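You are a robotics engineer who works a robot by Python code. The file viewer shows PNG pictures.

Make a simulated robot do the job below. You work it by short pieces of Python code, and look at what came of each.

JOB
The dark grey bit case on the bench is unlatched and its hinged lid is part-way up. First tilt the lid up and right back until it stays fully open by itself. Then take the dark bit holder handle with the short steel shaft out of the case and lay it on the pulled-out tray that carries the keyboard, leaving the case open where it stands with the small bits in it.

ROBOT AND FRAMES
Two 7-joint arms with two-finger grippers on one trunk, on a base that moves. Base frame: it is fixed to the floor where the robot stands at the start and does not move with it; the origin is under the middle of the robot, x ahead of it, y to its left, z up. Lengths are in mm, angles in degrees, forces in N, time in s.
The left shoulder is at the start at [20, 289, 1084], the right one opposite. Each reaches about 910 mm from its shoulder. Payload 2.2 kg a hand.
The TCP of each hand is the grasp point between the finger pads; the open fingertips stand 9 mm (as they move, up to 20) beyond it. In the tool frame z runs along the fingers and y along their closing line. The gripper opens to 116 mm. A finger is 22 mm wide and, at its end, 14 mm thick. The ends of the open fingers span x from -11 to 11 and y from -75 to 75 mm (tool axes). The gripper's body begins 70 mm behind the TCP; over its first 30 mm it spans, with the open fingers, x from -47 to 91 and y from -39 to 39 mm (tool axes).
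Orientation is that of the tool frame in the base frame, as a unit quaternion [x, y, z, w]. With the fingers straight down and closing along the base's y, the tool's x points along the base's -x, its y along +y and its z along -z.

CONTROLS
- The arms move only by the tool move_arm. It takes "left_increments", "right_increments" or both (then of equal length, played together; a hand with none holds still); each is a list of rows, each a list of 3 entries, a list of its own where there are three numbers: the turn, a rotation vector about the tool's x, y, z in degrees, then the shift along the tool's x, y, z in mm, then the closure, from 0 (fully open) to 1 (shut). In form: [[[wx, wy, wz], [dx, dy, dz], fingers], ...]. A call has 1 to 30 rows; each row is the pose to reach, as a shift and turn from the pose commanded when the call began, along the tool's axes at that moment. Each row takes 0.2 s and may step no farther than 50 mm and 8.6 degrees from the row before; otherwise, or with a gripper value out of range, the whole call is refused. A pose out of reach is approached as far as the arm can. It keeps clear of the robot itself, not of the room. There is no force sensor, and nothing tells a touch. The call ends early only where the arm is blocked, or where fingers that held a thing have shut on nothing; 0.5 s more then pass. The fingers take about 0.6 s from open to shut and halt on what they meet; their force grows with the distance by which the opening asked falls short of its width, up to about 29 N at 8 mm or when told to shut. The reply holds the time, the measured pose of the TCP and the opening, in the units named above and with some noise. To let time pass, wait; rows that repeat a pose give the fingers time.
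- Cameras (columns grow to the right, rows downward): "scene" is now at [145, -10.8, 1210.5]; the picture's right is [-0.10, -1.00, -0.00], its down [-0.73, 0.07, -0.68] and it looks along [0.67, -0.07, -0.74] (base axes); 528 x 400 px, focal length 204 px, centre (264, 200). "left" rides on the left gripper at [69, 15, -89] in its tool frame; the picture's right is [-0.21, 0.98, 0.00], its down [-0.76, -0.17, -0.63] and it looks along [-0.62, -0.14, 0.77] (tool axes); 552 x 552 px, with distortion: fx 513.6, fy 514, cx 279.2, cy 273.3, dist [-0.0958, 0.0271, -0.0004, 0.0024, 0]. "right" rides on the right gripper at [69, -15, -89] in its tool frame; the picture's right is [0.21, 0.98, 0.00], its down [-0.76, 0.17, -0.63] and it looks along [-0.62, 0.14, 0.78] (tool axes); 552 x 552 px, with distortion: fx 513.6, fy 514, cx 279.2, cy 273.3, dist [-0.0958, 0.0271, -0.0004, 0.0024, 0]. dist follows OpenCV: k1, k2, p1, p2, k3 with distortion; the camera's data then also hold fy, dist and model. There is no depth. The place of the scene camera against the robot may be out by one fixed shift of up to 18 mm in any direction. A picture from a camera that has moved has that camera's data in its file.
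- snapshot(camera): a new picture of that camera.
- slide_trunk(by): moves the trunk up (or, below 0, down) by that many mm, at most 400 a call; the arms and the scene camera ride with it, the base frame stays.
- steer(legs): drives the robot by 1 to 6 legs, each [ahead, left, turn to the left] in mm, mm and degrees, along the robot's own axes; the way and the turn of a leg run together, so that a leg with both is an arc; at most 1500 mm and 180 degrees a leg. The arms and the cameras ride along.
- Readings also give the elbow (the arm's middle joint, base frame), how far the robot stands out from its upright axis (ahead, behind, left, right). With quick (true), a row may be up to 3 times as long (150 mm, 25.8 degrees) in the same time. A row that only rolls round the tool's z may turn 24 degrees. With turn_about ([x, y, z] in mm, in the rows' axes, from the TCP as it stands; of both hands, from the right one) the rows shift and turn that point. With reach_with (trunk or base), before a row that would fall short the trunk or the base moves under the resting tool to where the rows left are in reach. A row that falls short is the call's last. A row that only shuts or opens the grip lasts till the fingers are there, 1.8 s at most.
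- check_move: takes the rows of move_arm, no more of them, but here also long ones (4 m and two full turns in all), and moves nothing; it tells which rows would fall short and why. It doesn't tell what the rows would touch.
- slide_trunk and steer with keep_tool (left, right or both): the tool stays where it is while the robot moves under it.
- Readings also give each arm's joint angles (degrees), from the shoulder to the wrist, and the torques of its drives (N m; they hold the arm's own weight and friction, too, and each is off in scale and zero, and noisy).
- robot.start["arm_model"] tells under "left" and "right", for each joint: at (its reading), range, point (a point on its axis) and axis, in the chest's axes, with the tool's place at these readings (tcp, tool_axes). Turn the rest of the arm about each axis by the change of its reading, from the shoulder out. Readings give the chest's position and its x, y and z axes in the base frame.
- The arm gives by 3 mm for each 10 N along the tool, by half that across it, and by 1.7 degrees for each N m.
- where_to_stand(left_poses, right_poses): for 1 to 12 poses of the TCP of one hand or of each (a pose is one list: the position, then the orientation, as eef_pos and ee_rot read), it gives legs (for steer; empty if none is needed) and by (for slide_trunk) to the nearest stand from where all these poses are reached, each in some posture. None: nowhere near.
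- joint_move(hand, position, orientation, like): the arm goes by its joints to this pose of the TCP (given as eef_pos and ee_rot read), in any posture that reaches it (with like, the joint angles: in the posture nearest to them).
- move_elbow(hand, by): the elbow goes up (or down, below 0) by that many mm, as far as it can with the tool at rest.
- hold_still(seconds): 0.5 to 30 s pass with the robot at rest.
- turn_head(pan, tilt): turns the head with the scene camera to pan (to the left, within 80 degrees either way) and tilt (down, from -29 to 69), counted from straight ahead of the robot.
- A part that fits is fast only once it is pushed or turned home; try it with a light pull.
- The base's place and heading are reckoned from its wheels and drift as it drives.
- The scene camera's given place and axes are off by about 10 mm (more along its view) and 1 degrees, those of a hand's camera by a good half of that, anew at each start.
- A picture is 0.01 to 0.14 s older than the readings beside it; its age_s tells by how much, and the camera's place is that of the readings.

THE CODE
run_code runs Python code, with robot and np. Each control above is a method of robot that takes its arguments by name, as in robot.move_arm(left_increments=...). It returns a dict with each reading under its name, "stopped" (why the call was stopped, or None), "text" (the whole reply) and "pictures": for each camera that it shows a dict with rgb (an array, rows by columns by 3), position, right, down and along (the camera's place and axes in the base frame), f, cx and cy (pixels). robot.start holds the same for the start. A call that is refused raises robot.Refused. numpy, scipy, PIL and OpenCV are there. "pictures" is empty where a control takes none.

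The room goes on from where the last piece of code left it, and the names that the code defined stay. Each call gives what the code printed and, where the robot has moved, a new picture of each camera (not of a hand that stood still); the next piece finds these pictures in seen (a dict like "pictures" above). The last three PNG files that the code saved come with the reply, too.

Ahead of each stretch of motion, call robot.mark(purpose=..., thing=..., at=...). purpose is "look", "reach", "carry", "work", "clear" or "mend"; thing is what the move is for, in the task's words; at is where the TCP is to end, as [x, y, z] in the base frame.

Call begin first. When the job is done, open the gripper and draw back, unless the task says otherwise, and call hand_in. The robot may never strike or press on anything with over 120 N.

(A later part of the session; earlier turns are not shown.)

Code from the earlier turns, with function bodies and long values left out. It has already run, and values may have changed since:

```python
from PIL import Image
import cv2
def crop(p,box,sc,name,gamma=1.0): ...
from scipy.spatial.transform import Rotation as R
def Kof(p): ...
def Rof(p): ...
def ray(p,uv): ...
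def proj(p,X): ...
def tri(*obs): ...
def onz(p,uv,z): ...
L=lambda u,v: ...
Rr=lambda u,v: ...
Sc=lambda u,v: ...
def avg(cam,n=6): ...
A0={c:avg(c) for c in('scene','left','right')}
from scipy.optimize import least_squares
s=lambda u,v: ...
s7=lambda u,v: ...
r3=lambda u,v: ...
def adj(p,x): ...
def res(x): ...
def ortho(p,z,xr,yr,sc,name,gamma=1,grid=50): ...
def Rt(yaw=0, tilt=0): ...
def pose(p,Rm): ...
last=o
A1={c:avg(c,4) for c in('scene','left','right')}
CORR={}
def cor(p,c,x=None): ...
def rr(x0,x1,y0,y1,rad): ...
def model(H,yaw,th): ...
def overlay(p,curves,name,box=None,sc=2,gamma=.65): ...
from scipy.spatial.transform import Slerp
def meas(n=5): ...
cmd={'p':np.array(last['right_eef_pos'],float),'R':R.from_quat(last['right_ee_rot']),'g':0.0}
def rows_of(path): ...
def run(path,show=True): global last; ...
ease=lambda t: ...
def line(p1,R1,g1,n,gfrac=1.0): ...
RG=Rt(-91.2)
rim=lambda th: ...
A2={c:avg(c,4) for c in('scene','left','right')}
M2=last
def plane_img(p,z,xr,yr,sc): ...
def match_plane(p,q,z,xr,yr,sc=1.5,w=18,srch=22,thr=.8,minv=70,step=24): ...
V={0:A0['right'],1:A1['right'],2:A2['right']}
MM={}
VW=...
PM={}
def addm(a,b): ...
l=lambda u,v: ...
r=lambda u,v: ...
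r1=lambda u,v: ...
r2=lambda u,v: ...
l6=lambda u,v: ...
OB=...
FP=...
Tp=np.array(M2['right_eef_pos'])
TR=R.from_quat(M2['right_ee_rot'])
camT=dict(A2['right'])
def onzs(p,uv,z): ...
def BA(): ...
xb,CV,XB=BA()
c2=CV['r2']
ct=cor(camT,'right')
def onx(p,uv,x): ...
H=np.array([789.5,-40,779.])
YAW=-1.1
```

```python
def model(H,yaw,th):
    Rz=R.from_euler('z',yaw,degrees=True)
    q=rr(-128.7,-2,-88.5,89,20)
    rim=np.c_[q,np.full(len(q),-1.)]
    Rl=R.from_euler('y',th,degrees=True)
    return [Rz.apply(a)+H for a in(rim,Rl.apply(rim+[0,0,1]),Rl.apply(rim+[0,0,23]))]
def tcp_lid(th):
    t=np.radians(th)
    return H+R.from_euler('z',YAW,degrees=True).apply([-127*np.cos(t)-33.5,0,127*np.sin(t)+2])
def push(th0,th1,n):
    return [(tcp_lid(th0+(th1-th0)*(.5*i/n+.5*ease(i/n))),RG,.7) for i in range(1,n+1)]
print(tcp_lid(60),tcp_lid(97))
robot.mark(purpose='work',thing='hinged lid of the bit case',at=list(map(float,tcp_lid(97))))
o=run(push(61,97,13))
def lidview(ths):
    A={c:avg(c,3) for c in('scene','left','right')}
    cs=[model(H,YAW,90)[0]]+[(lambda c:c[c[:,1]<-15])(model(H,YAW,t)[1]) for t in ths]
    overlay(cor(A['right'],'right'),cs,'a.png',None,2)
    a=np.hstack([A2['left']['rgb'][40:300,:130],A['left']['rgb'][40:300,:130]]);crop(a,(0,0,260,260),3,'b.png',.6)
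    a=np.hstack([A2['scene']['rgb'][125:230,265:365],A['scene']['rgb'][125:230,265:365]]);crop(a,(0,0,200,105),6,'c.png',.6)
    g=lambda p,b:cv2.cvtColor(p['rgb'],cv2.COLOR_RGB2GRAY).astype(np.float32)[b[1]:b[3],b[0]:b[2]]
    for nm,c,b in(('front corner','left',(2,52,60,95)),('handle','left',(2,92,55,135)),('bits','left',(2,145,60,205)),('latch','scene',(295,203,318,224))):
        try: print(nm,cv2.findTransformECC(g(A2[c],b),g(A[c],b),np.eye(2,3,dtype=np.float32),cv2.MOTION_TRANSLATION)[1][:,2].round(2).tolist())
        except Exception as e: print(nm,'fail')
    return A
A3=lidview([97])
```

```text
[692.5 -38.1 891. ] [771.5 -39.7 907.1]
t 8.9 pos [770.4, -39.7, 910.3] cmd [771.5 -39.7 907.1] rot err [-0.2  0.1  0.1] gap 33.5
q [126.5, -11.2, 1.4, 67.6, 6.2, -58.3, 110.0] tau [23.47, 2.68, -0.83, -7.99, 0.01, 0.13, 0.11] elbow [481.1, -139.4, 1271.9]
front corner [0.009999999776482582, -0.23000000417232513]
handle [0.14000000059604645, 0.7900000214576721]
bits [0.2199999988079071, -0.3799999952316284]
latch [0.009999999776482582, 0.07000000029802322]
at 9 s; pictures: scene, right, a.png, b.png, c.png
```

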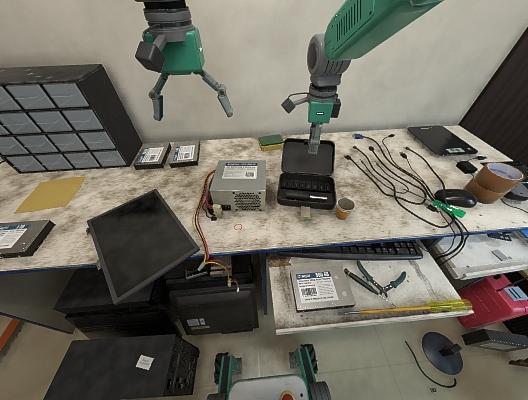

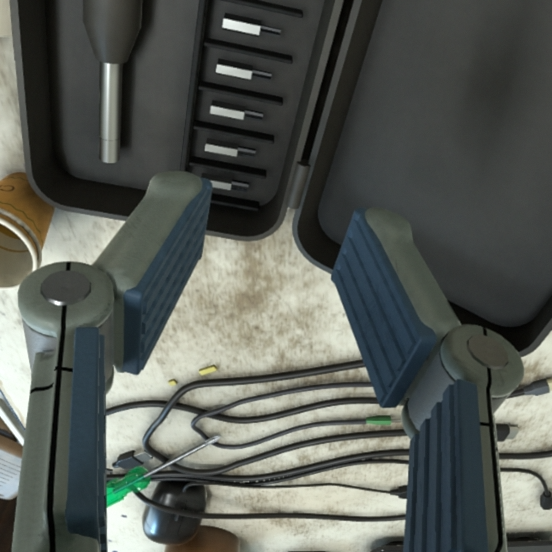

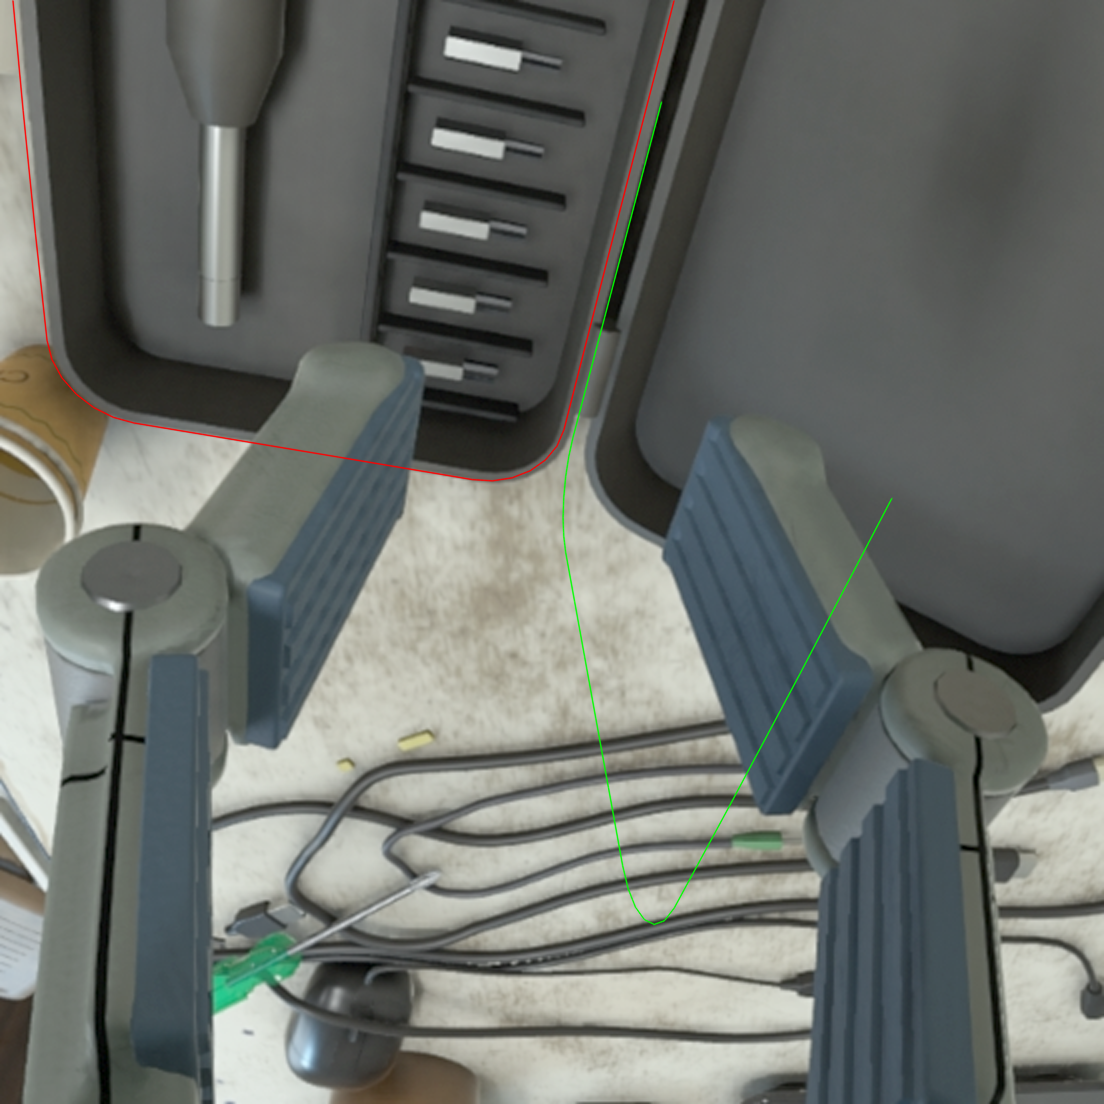

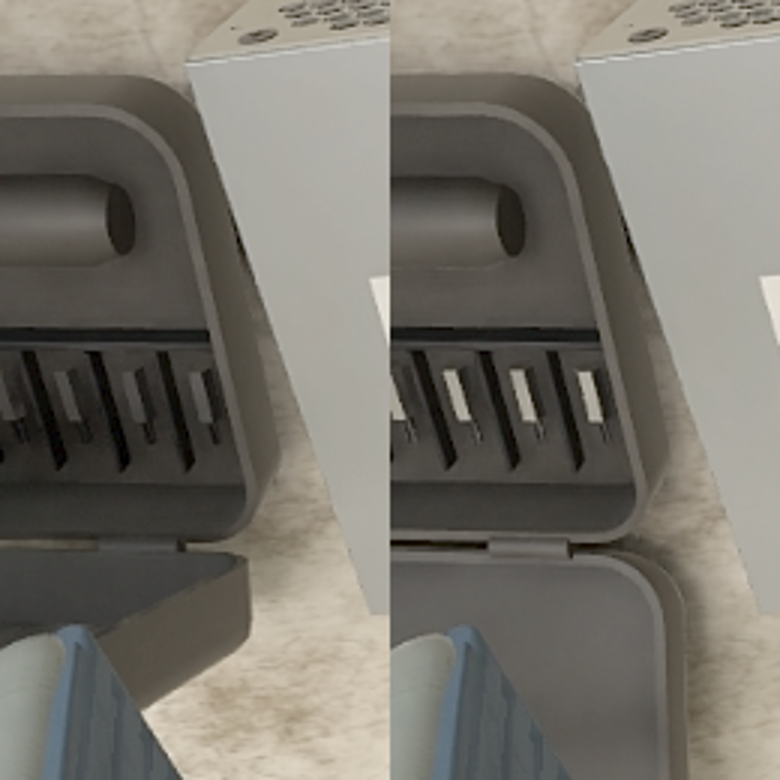

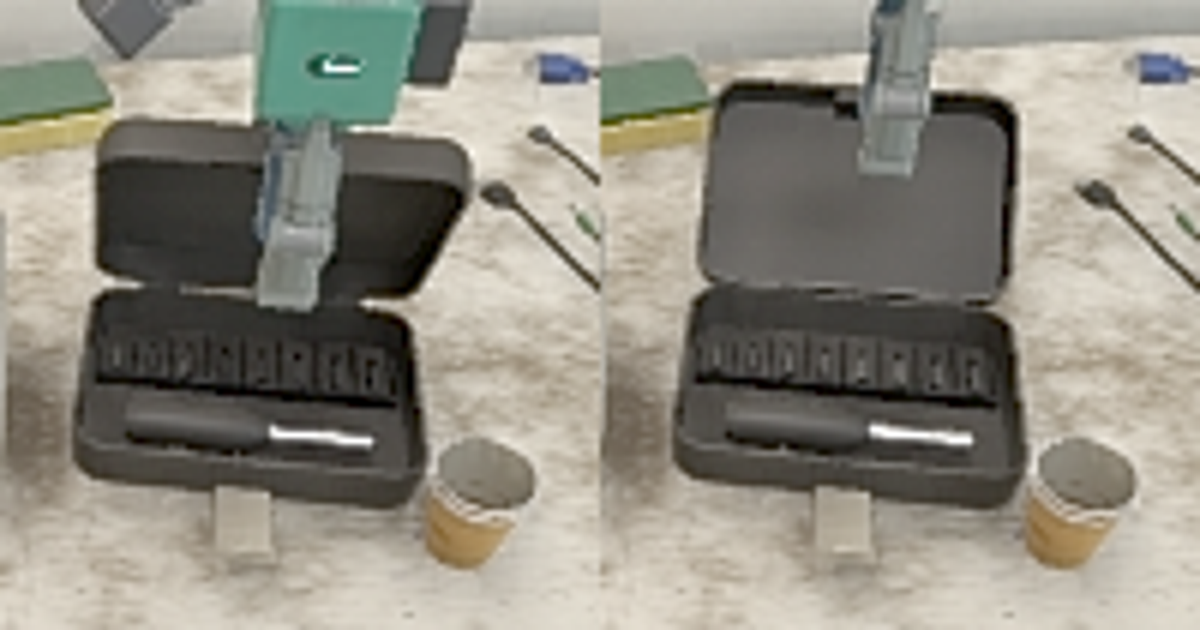

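```python
VW['r3']=(A3['right'],'right',1)
for a,b in(('r0','r3'),('r1','r3'),('r2','r3')): addm(a,b)
r3=lambda u,v:('r3',(u/2-.5,v/2-.5))
OB['h1'].append(r3(588,416));OB['h2'].append(r3(607,326))
xb,CV,XB=BA();CORR['right']=xb[:6].copy();CORR['left']=xb[6:12].copy()
overlay(CV['r3'],[model(H,YAW,90)[0]]+[(lambda c:c[c[:,1]<-15])(model(H,YAW,t)[1]) for t in (160,170,180)],'a.png',None,2)
overlay(cor(A3['left'],'left'),[model(H,YAW,90)[0]]+[(lambda c:c[c[:,1]>-15])(model(H,YAW,t)[1]) for t in (160,170,180)],'b.png',(0,40,200,380),3)
for nm,uv in[('tip',(219,318)),('junc',(223,131)),('sh',(167,30)),('sh',(285,40))]: print(nm,onz(CV['r3'],r3(*uv)[1],765))
for k,uv in zip((2,3,4,5),((473,307),(487,233),(503,153),(519,63))): print(k,onz(CV['r3'],r3(*uv)[1],XB['bit%d'%k][2]),XB['bit%d'%k])
```

```text
r0 r3 25
r1 r3 25
r2 r3 4
cost 55.4027100903319 915 med 0.147669059770692
R [2.32, -6.18, 3.63, -0.71, -0.48, 0.39] [0.33, 1.22, 2.03, 0.06, 0.15, 0.16]
L [-0.27, 0.57, -5.43, -0.35, -0.18, -0.52]
odo [1.59, 1.05, -0.07] z 748.1721293164037 2.138405684884984
F [ 10.7  16.9  17.5  10.4  24.5 -20.8  11.6  36.5 -22.7]
[[0.27, -0.25, 0.64, -0.02, -0.06, -0.1], [-0.24, 0.26, -0.37, 0.02, 0.04, -0.0], [0.35, -0.1, -0.34, -0.04, 0.0, -0.04], [0.27, -0.2, 0.53, -0.03, -0.06, 0.01], [-0.18, 0.11, -0.21, -0.01, -0.02, -0.01], [-0.72, 0.18, 0.05, 0.02, 0.01, 0.0]]
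tip [ 695.4 -100.5  764.3]
junc [695.9 -50.3 765.6]
h1 [ 788.6 -102.8  778.5]
h2 [789.4 -77.3 778.4]
h3 [791.2  -2.6 777.6]
h4 [790.5  22.6 779.6]
tab2 [761.1 -54.4 906.8]
tab3 [762.  -22.5 906.4]
tab1 [739.6 -53.  897.3]
tab4 [739.6 -23.1 898.4]
div [ 732.3 -119.6  761.9]
bit2 [758.8 -88.9 758.5]
bit3 [759.4 -69.  758. ]
bit4 [759.8 -48.9 758.1]
bit5 [760.2 -28.8 758.3]
bit6 [760.7  -9.  758.5]
tip [696.7 -99.7 765. ]
junc [698.1 -52.9 765. ]
sh [686.3 -33.3 765. ]
sh [711.1 -31.4 765. ]
2 [758.5 -89.  758.5] [758.8 -88.9 758.5]
3 [759.1 -69.3 758. ] [759.4 -69.  758. ]
4 [759.9 -49.5 758.1] [759.8 -48.9 758.1]
5 [760.2 -29.3 758.3] [760.2 -28.8 758.3]
at 9 s; pictures: a.png, b.png
```

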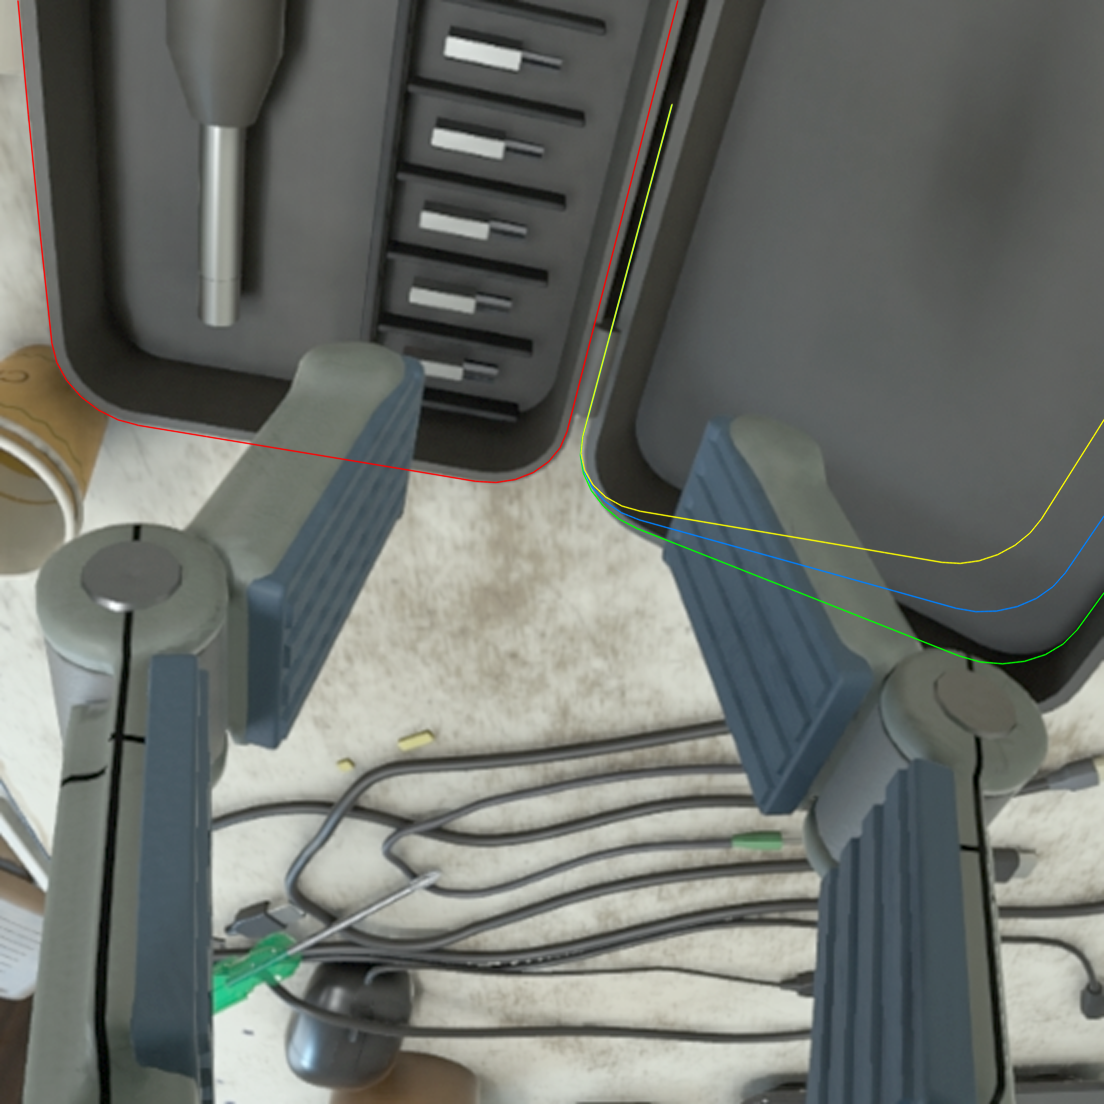

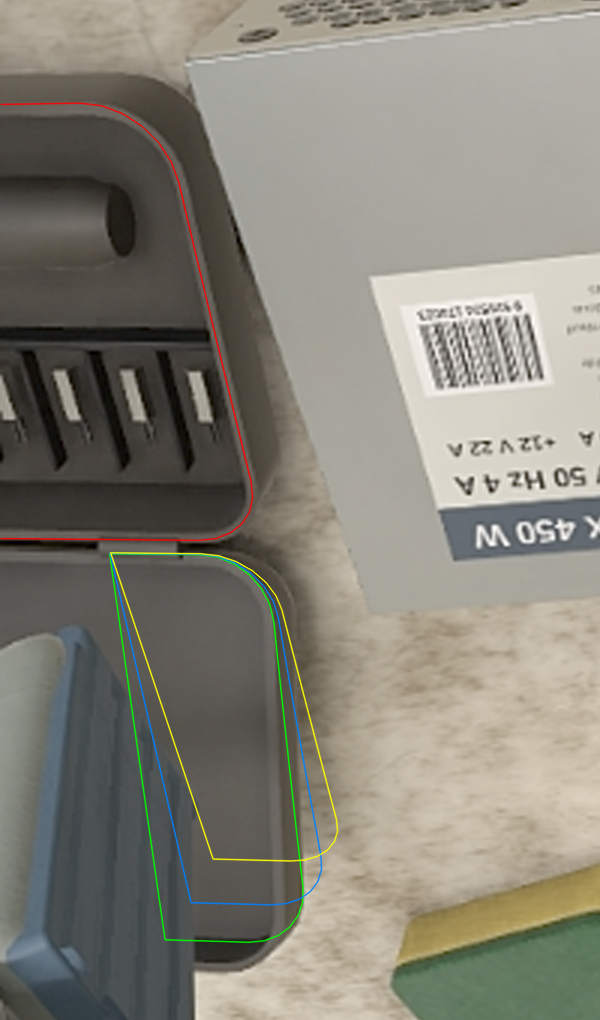

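```python
SV={'s0':(A0['scene'],0),'s1':(A1['scene'],1)}
s=lambda u,v:('s0',(190+u/5-.5,100+v/5-.5)); s7=lambda u,v:('s0',(225+u/7-.5,180+v/7-.5)); s6=lambda u,v:('s1',(250+u/6-.5,225+v/6-.5)); sb=lambda u,v:('s1',(265+u/6-.5,125+v/6-.5))
q3=lambda u,v:('r0',(u/3-.5,v/3-.5))
O2={'tip':OB['tip']+[s(452,355),sb(374,442)],'junc':OB['junc']+[s(379,356),sb(269,433)],'h1':OB['h1']+[s(440,259)],'h4':OB['h4']+[s(270,265)],
'tab2':OB['tab2']+[s(371,121)],'tab3':OB['tab3']+[s(324,122)],
'lat1':[l(470,113),r(833,130),s(388,443),sb(274,560)],'lat3':[l(566,311),r(700,320),s(381,397),sb(269,492)],'lat4':[l(680,292),r(815,346),s(344,398),sb(216,487)],
'cup':[r(331,303),s(524,349),l(97,436),sb(486,477)],'vga':[('l0',(118,467)),('r0',(170,474)),s(557,93),sb(562,69)],'usb':[('r0',(238,410)),('r1',(74,267)),s(522,180),sb(499,195)],
'plier':[s7(615,260),q3(963,103),s6(649,212)],'spot':[s7(676,261),q3(842,78),s6(713,220)],'hdd':[s7(527,303),q3(1207,45),s6(553,243)],'kb':[s7(957,182),q3(255,82),s6(1036,195)],
'pen':[s7(549,322),q3(1143,15),s6(573,266)],'sp2':[s7(891,318),s6(947,337)],'sp3':[s7(324,613),s6(310,545)],'sp4':[s7(362,620),s6(346,561)],
'trayFL':[s7(183,718),s6(155,628)],'trayFR':[s7(1226,398),s6(1344,518)],'hdd2':[s7(614,483),s6(631,478)],'hdd3':[s7(292,581),s6(284,512)],'hdd3b':[s7(298,601),s6(286,524)],'pl2':[s7(871,275),s6(929,280)],'hdot':[s7(551,437),s6(567,411)]}
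on=list(O2)
def sviews(x):
    C=dict(CV)
    for v,(p,st) in SV.items():
        q=cor(p,'scene',x[:6])
        if st==0:
            Rz=R.from_euler('z',xb[14],degrees=True); q=adj(q,np.r_[Rz.apply(q['position'])-q['position']+[xb[12],xb[13],0],0,0,xb[14]])
        C[v]=q
    return C
def res(x):
    C=sviews(x);X=dict(zip(on,x[6:].reshape(-1,3)));o=[]
    for n in on:
        for v,uv in O2[n]: o.append((proj(C[v],X[n])[0]-uv)/(.4 if v[0]=='s' else 1))
    o.append(x[:6]/[12,12,12,.8,.8,.8]);o.append([(X[k][2]-X['spot'][2])/.5 for k in('sp2','sp3','sp4')]);o.append([(X[k][2]-X['hdd'][2])/.5 for k in('hdd2','hdd3','hdot')])
    return np.concatenate(o)
Cs=sviews(CORR['scene'])
s2=least_squares(res,np.r_[CORR['scene'],np.array([tri(*[(Cs[v],uv) for v,uv in O2[n]])[0] for n in on]).ravel()],loss='soft_l1',x_scale='jac')
print(s2.cost,s2.x[:6]);CORR['scene']=s2.x[:6];Cs=sviews(s2.x);XT=dict(zip(on,s2.x[6:].reshape(-1,3)))
for n in on[12:]: print(n,XT[n])
ZT=XT['spot'][2]
ortho(Cs['s1'],ZT,(400,620),(-480,-220),5,'a.png',1,20)
```

```text
34.95716777749291 [-13.3   4.  -14.1   0.4  -0.4  -0.1]
plier [ 554.5 -201.1  663.4]
spot [ 555.9 -233.4  658.7]
hdd [ 523.1 -147.   681.1]
kb [ 583.6 -387.2  667.8]
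pen [ 523.2 -160.9  661.7]
sp2 [ 510.7 -325.4  658.8]
sp3 [390.7 -37.6 658.7]
sp4 [386.5 -52.3 658.7]
trayFL [353.7  22.5 659.3]
trayFR [ 445.5 -447.7  674. ]
hdd2 [ 425.1 -163.9  681.1]
hdd3 [395.4 -24.6 681.1]
hdd3b [396.2 -27.4 661.4]
pl2 [ 532.7 -321.   666.8]
hdot [ 448.9 -142.2  681.1]
at 9 s; pictures: a.png
```

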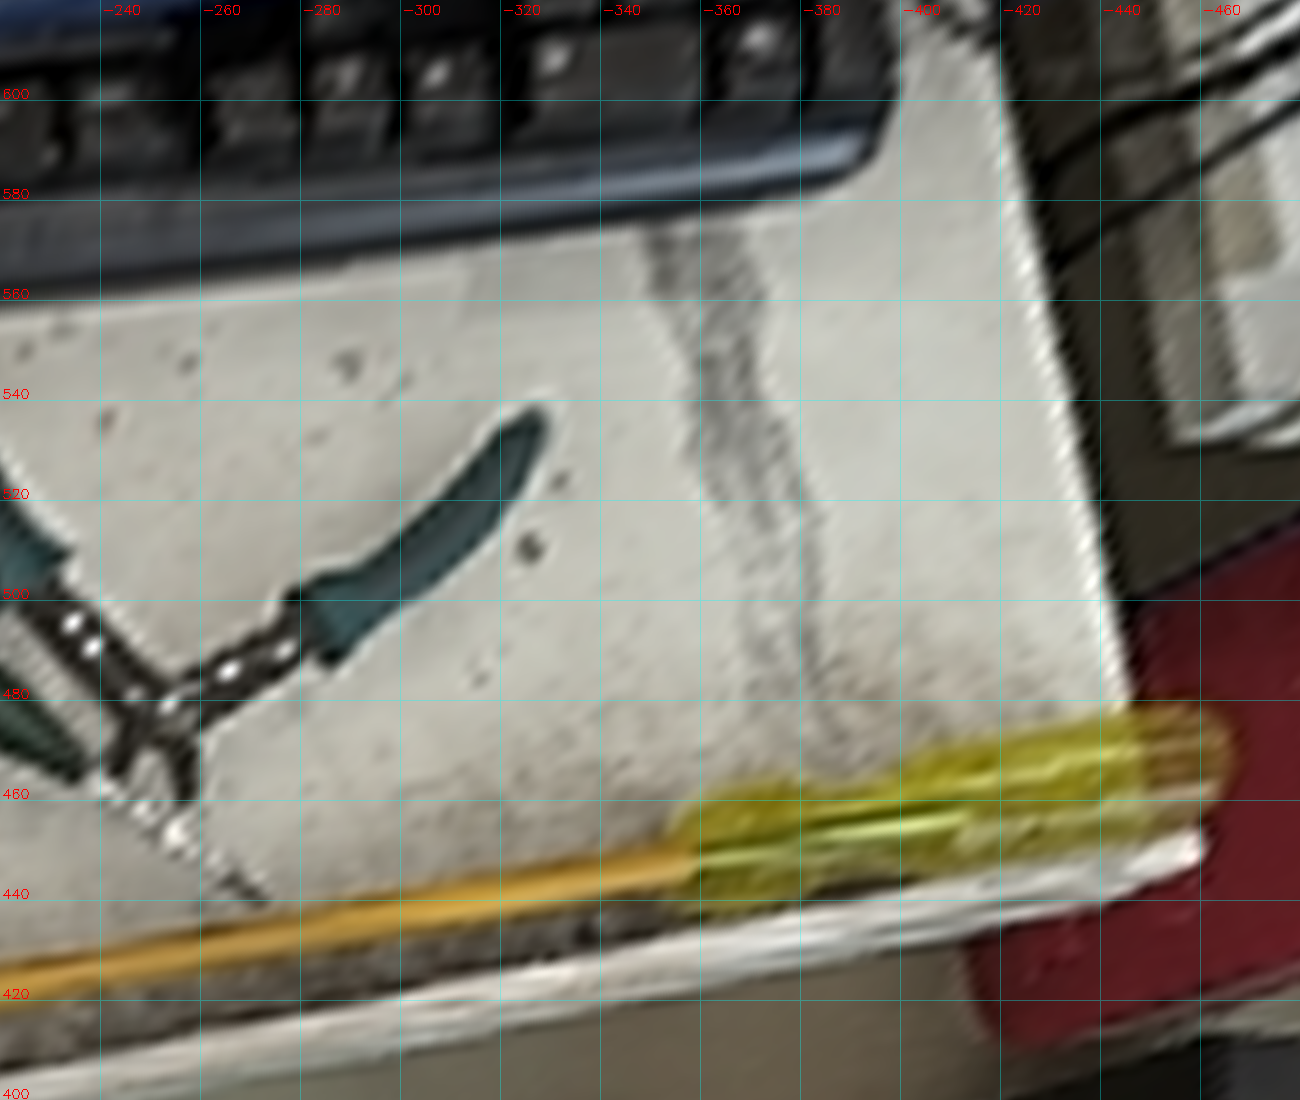

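```python
robot.mark(purpose='reach',thing='dark bit holder handle',at=[699.5,-18,779])
o=run(line([700.3,-18,808],RG,.7,10))
A4={c:avg(c,3) for c in('scene','left','right')}
c4=cor(A4['right'],'right')
def hl(dx,z,y0=-100,y1=25,x=698.6): return np.array([[x+dx+(y+18)*.02,y,z] for y in np.linspace(y0,y1,20)])
def foot(p,Rm,z,gi=16.8,go=31):
    out=[]
    for sg in(-1,1):
        q=Rm.apply([[11,sg*gi,0],[-11,sg*gi,0],[-11,sg*go,0],[11,sg*go,0],[11,sg*gi,0]])+p;q[:,2]=z;out.append(q)
    return out
overlay(c4,[model(H,YAW,90)[0],hl(0,765),hl(-12.2,765,-34),hl(12.2,765,-34)]+foot(np.array(o['right_eef_pos']),RG,762),'a.png',None,2,.55)
crop(A4['scene'],(265,125,365,230),8,'b.png',.6)
```

```text
t 11.3 pos [700.1, -18.4, 812.3] cmd [700.3 -18.  808. ] rot err [-0.2 -0.2  0.1] gap 33.5
q [124.9, -14.0, 6.6, 83.6, 3.5, -40.1, 115.9] tau [21.09, 3.08, -0.61, -6.95, 0.09, -0.05, 0.17] elbow [477.8, -121.8, 1258.1]
at 11 s; pictures: scene, right, a.png, b.png
```

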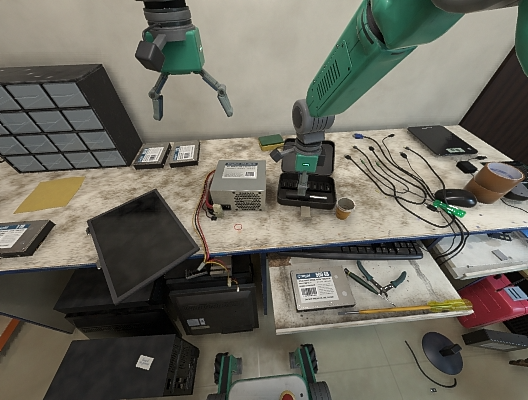

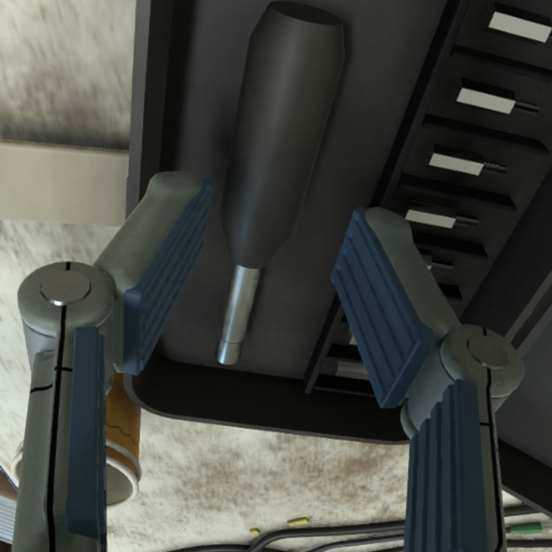

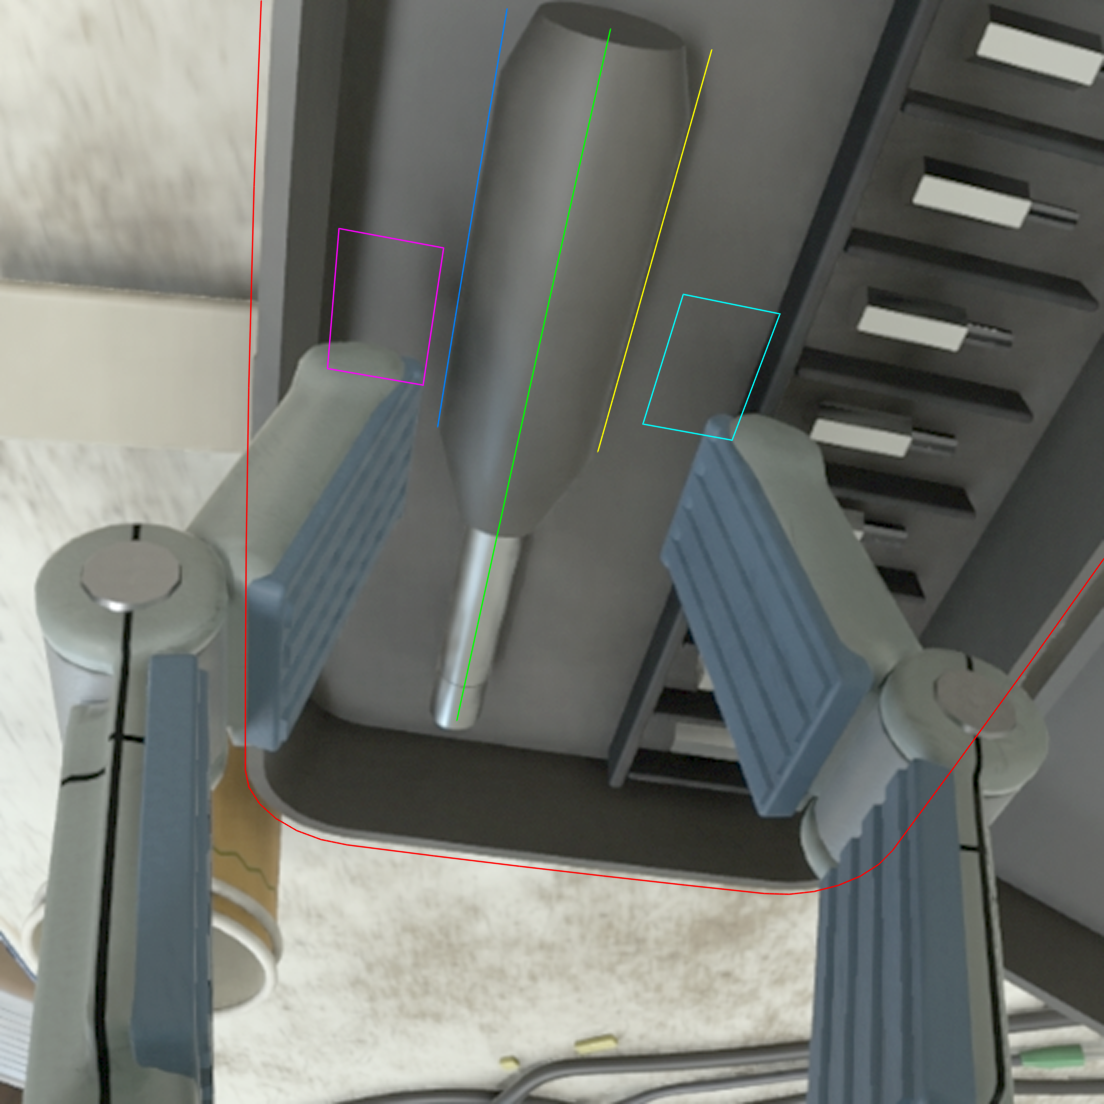

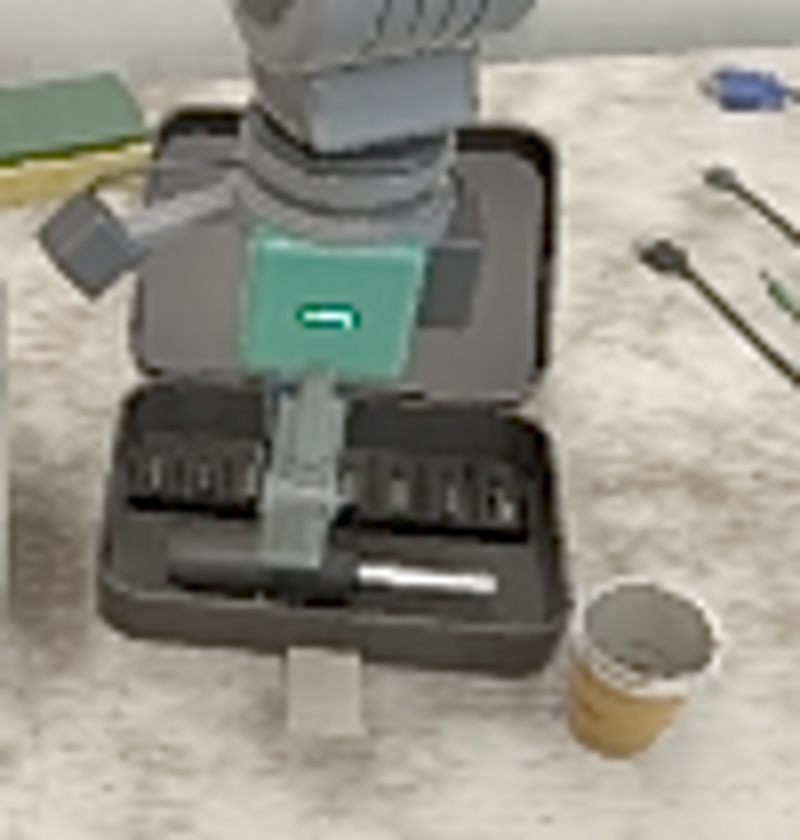

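```python
M4=last
VW['r4']=(A4['right'],'right',1)
for a,b in(('r0','r4'),('r1','r4'),('r3','r4')): addm(a,b)
r4=lambda u,v:('r4',(u/2-.5,v/2-.5))
OB['div'].append(r4(616,785))
OB['bit5']+=[r4(909,446),r3(519,62)];OB['bit6'].append(r4(963,339))
OB['bit2'].append(r3(474,305));OB['bit3'].append(r3(488,230));OB['bit4'].append(r3(503,150))
OB['tipN']=[r3(219,318),r4(455,718)];OB['juncN']=[r3(223,120),r4(497,527)]
xb,CV,XB=BA();CORR['right']=xb[:6].copy();CORR['left']=xb[6:12].copy()
for nm,uv,z in[('rim in',(302,0),777),('rim in',(280,400),777),('floor',(347,0),751.5),('floor',(320,340),751.5),('hl',(470,250),764.5),('hr',(643,283),764.5),('div',(800,262),751.5),('divtop',(815,270),762),('butt',(613,26),764.5)]: print(nm,onz(CV['r4'],r4(*uv)[1],z))
print(A4['right']['position'],CV['r4']['position'],M4['chest position'])
```

```text
code9:13: RuntimeWarning: overflow encountered in cast
  U=(p['f']*xd+p['cx']).astype(np.float32);V=(p.get('fy',p['f'])*yd+p['cy']).astype(np.float32)
r0 r4 49
r1 r4 16
r3 r4 13
cost 63.60712733030869 1099 med 0.14673310007495388
R [2.32, -6.15, 3.18, -0.7, -0.47, 0.39] [0.32, 1.2, 1.82, 0.06, 0.14, 0.16]
L [0.67, 0.65, -6.03, -0.36, -0.19, -0.5]
odo [1.16, 0.82, -0.08] z 747.5043179701034 2.0104108321968712
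F [ 10.8  16.9  17.5  10.4  24.6 -21.   11.6  36.6 -22.8]
[[0.28, -0.29, 0.68, -0.01, -0.07, -0.11], [-0.26, 0.3, -0.37, 0.01, 0.04, 0.0], [0.4, -0.13, -0.32, -0.03, -0.01, -0.06], [0.3, -0.2, 0.53, -0.03, -0.06, 0.01], [-0.08, 0.25, -0.5, -0.01, -0.03, -0.03], [-0.44, 0.16, 0.03, 0.05, 0.0, 0.01], [-0.18, -0.07, 0.17, -0.01, 0.02, 0.03]]
tip [ 695.5 -100.5  763.7]
junc [696.  -50.2 765. ]
h1 [ 789.  -102.9  777.9]
h2 [789.8 -77.2 777.9]
h3 [791.7  -2.4 777. ]
h4 [790.9  23.  779. ]
tab2 [761.4 -54.3 906.6]
tab3 [762.3 -22.3 906.2]
tab1 [739.9 -52.9 897.1]
tab4 [739.9 -23.  898.2]
div [ 732.6 -119.8  761. ]
bit2 [759.  -88.7 757.8]
bit3 [759.6 -68.7 757.4]
bit4 [760.1 -48.8 757.4]
bit5 [760.6 -28.6 757.7]
bit6 [761.2  -8.7 757.6]
tipN [696.5 -99.8 764.8]
juncN [697.4 -49.8 767. ]
rim in [665.7  24.8 777. ]
rim in [664.7 -25.6 777. ]
floor [666.5  19.6 751.5]
floor [665.6 -30.5 751.5]
hl [686.9  -5.6 764.5]
hr [710.6  -6.  764.5]
div [735.   -4.2 751.5]
divtop [733.9  -0.7 762. ]
butt [699.5  25.3 764.5]
[686.6  49.9 899.9] [688.2  52.9 893.7] [120.0, 3.4, 1082.0]
at 11 s; pictures: none, as the robot has not moved
```

```python
robot.mark(purpose='reach',thing='dark bit holder handle',at=[699.2,-18,775.5])
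o=run(line([699.4,-17.6,772],RG,.73,6,.17))
p=np.array(o['right_eef_pos'])
if not o['stopped'] and abs(p[2]-775.5)<2.2 and abs(p[0]-699)<1.5:
    o=run([(cmd['p'],RG,1.0)])
M5=o
```

```text
t 12.9 pos [699.2, -19.3, 774.5] cmd [699.4 -17.6 772. ] rot err [-0.2 -0.2  0.1] gap 30.1
q [120.3, -14.7, 5.5, 82.0, 3.8, -37.2, 115.8] tau [21.2, 3.15, -0.2, -5.5, 0.0, -0.17, 0.11] elbow [487.8, -114.4, 1234.4]
t 13.8 pos [698.7, -19.2, 774.4] cmd [699.4 -17.6 772. ] rot err [-0.2 -0.2  0.2] gap 19.9
q [120.5, -14.8, 5.5, 82.4, 3.8, -36.7, 115.9] tau [20.45, 2.86, -0.11, -6.68, 0.09, -0.01, 0.14] elbow [488.4, -112.1, 1233.6]
at 14 s; pictures: scene, right
```

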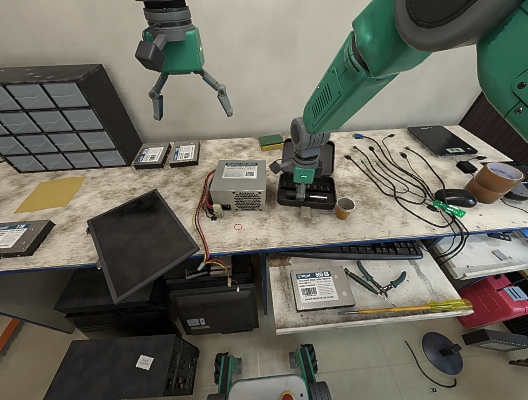

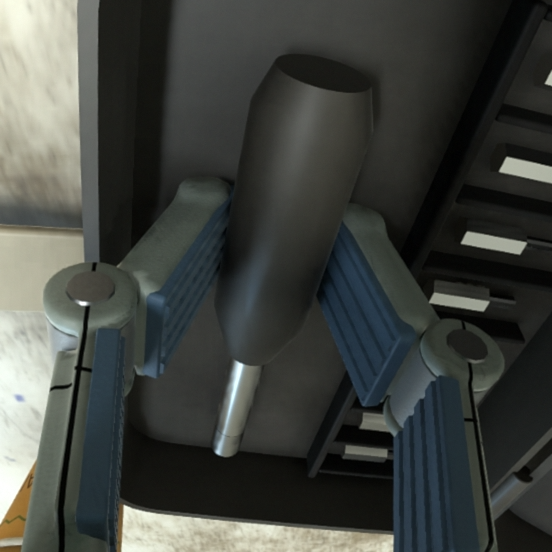

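```python
A5={'right':avg('right',3)}
from scipy.interpolate import BSpline
def curve(ctrl,R1,n,g,r0=.2,r1=.9):
    ctrl=np.array([cmd['p']]+ctrl,float);k=min(3,len(ctrl)-1)
    kn=np.r_[[0]*k,np.linspace(0,1,len(ctrl)-k+1),[1]*k];P=BSpline(kn,ctrl,k)(np.linspace(0,1,400))
    sL=np.r_[0,np.cumsum(np.linalg.norm(np.diff(P,axis=0),axis=1))];sl=Slerp([0,1],R.concatenate([cmd['R'],R1]));out=[]
    for i in range(1,n+1):
        t=i/n;e=(.25*t+.75*ease(t))*sL[-1]
        out.append((np.array([np.interp(e,sL,P[:,j]) for j in range(3)]),sl(ease(np.clip((t-r0)/(r1-r0),0,1))),g))
    return out
RP=Rt(-41)
path=curve([[699.4,-17.6,820],[699.4,-17.6,872],[620,-160,880],[520,-335,845],[503,-364,790],[503,-364,745]],RP,24,1.0)
for p,_,_ in path: print(p,end=' ')
ck=robot.check_move(right_increments=rows_of(path+[(np.array([503,-364,680]),RP,1.)]));print(ck['text'])
if 'every row is in reach' in ck['text']:
    robot.mark(purpose='carry',thing='dark bit holder handle',at=[503,-364,682])
    o=run(path);M6=o
```

```text
[699.4 -17.6 779.6] [699.4 -17.7 791. ] [699.1 -18.  805.9] [698.2 -19.7 823.8] [695.  -25.4 843.4] [687.  -39.8 859.3] [675.5 -60.4 868.2] [662.5 -83.6 872.7] [ 648.7 -108.4  874.6] [ 634.3 -134.1  874.6] [ 619.5 -160.3  873.2] [ 604.5 -186.8  870.7] [ 589.5 -213.1  866.9] [ 574.8 -239.   862.1] [ 560.5 -264.   855.9] [ 546.9 -287.7  848.3] [ 534.4 -309.7  838.8] [ 523.2 -329.   826.9] [ 514.3 -344.5  812.1] [ 508.3 -354.9  795.3] [ 505.  -360.5  778.5] [ 503.6 -363.   763.9] [ 503.1 -363.9  752.6] [ 503. -364.  745.] every row is in reach
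t 19.4 pos [500.2, -365.1, 746.7] cmd [ 503. -364.  745.] rot err [-0.2  0.2 -0.3] gap 19.9
q [132.9, 19.1, -20.1, 132.9, -36.5, 3.8, 62.6] tau [14.69, -4.88, -0.3, -1.57, -0.01, -0.05, 0.13] elbow [487.9, -345.9, 1291.0]
at 19 s; pictures: scene, right
```

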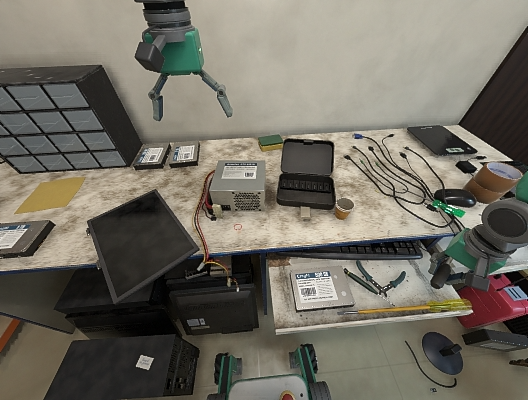

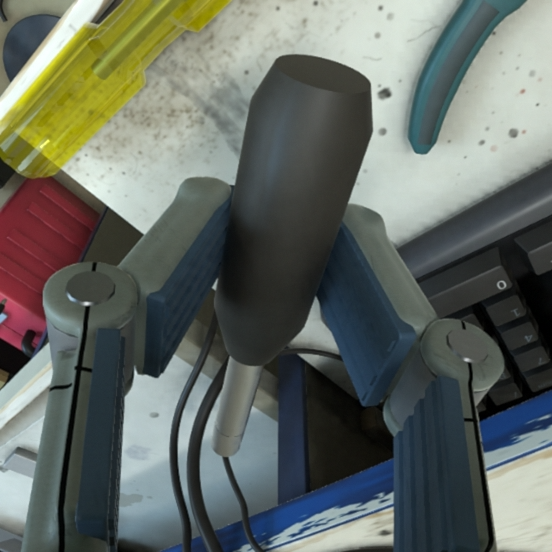

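```python
A6={c:avg(c,3) for c in('scene','right')}
c6=cor(A6['right'],'right')
crop(A6['right'],(340,0,552,330),4,'a.png',1.2)
crop(A0['right'],(70,0,310,90),6,'b.png',1.2)
X,e=tri((c6,(384.5,94)),(Cs['s0'],s7(891,318)[1]),(Cs['s1'],s6(947,337)[1]));print('sp2',X,e)
X,e=tri((c6,(502,286)),(CV['r0'],q3(513,185)[1]));print('key0',X,e)
ortho(c6,ZT,(420,620),(-480,-260),5,'c.png',1,20)
im=np.array(Image.open('c.png'))
G=np.array([503,-364,682.])
px=lambda q:np.c_[(-260-q[:,1])*5,(620-q[:,0])*5].astype(np.int32)
hq=RP.apply([[44,12,0],[-15,12,0],[-31,5,0],[-81,4,0],[-81,-4,0],[-31,-5,0],[-15,-12,0],[44,-12,0],[44,12,0]])+G
for q in foot(G,RP,660,17,33)+[hq]: cv2.polylines(im,[px(q)],False,(255,0,0),2)
Image.fromarray(im).save('c.png')
```

```text
sp2 [ 512.9 -328.   654.6] [1.3, 2.0, 0.8]
key0 [ 593.3 -316.3  680.7] [0.6, 0.6]
at 19 s; pictures: a.png, b.png, c.png
```

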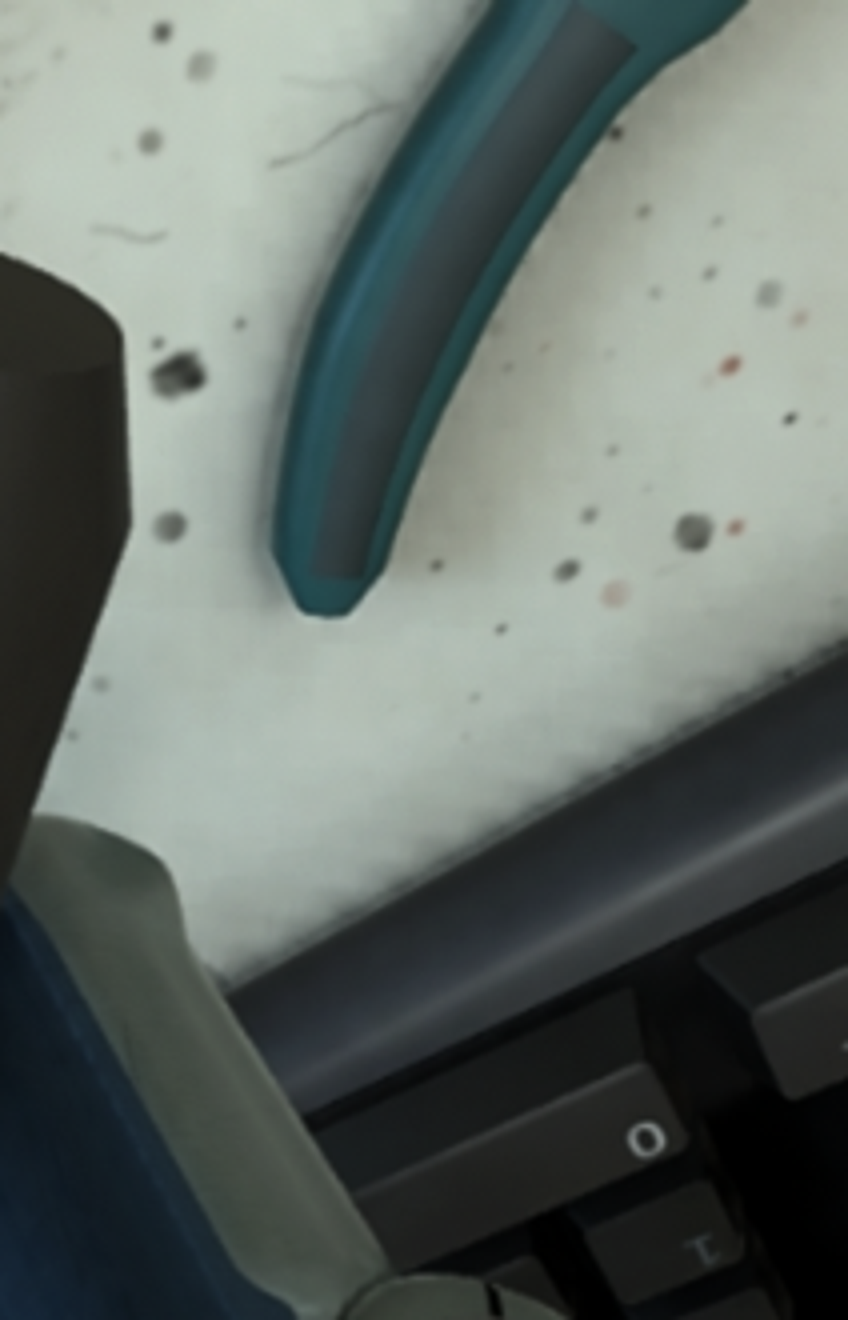

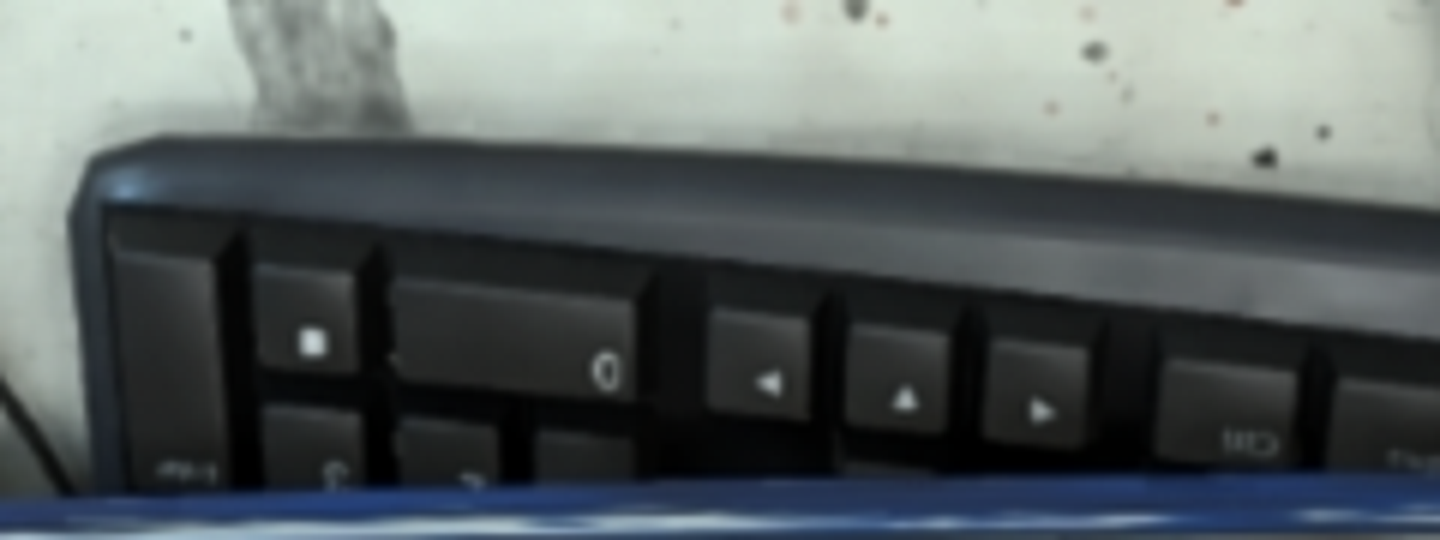

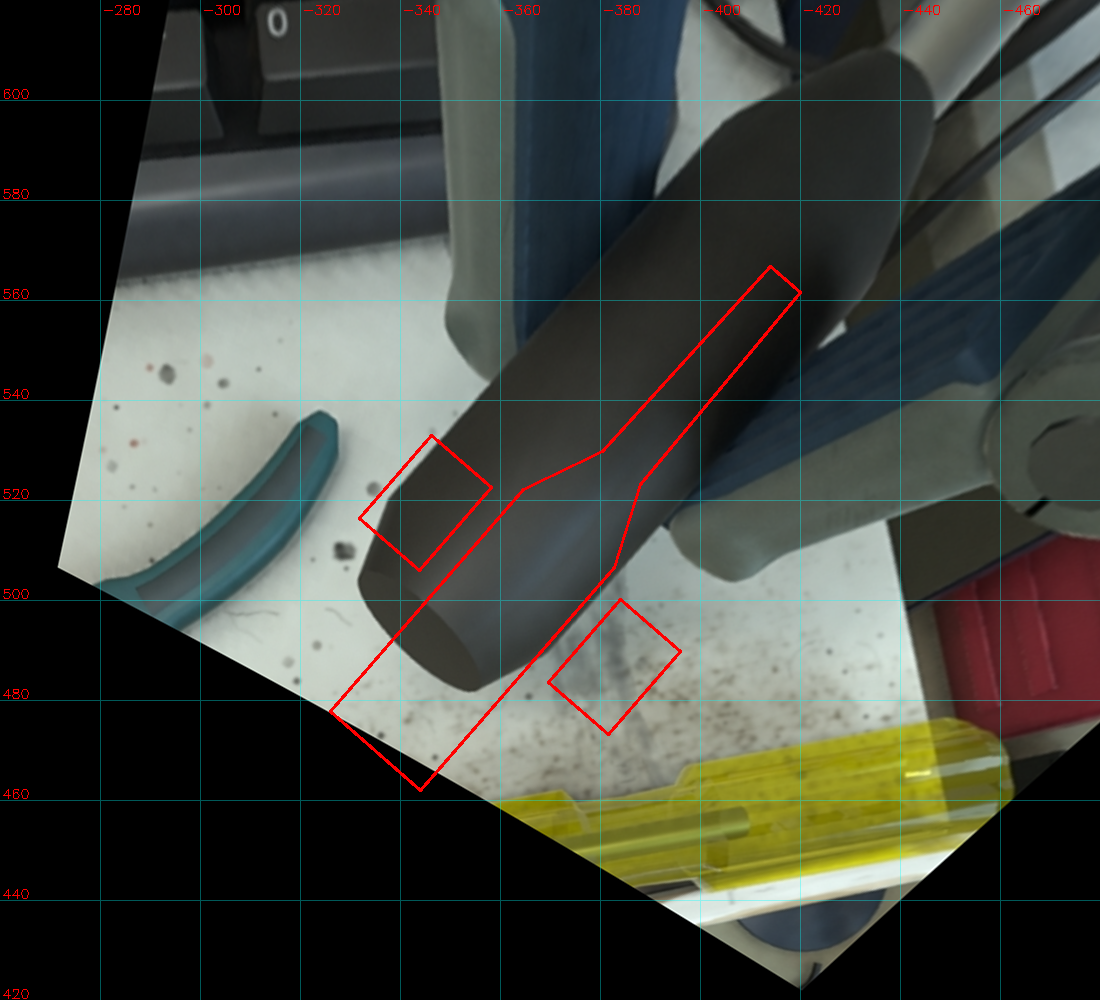

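```python
robot.mark(purpose='carry',thing='dark bit holder handle',at=[503,-364,680])
o=run(line([505,-364,692],RP,1.0,6));M7=o
A7={c:avg(c,3) for c in('scene','right')}
c7=cor(A7['right'],'right')
Z=lambda u,v:(340+u/4-.5,v/4-.5)
sp=[Z(178,374),Z(170,526),Z(693,532),Z(567,570),Z(150,141),Z(162,31),Z(201,66),Z(436,565),Z(501,629)]
for uv in sp: print(uv,proj(c7,[onz(c6,uv,z) for z in(654,657,660)]).ravel())
crop(A7['right'],(340,0,552,330),4,'a.png',1.2)
```

```text
t 21.0 pos [503.7, -363.6, 691.4] cmd [ 505. -364.  692.] rot err [-0.2  0.2 -0.3] gap 19.9
q [121.7, 18.7, -17.7, 127.9, -34.2, 9.7, 62.3] tau [15.96, -4.24, -0.9, -0.45, 0.09, 0.01, 0.12] elbow [522.5, -332.9, 1236.5]
(384.0, 93.0) [405.4 163.3 405.9 164.9 406.4 166.6]
(382.0, 131.0) [401.2 209.3 401.7 211.1 402.2 212.9]
(512.75, 132.5) [570.6 210.2 571.9 211.9 573.3 213.8]
(481.25, 142.0) [529.3 221.6 530.3 223.4 531.5 225.3]
(377.0, 34.75) [398.1  89.5 398.6  90.8 399.1  92.2]
(380.0, 7.25) [403.2  53.4 403.7  54.5 404.3  55.7]
(389.75, 16.0) [416.3  65.  416.9  66.2 417.6  67.4]
(448.5, 140.75) [487.2 220.4 488.1 222.2 489.  224.1]
(464.75, 156.75) [506.8 238.9 507.7 240.8 508.7 242.7]
at 21 s; pictures: scene, right, a.png
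```

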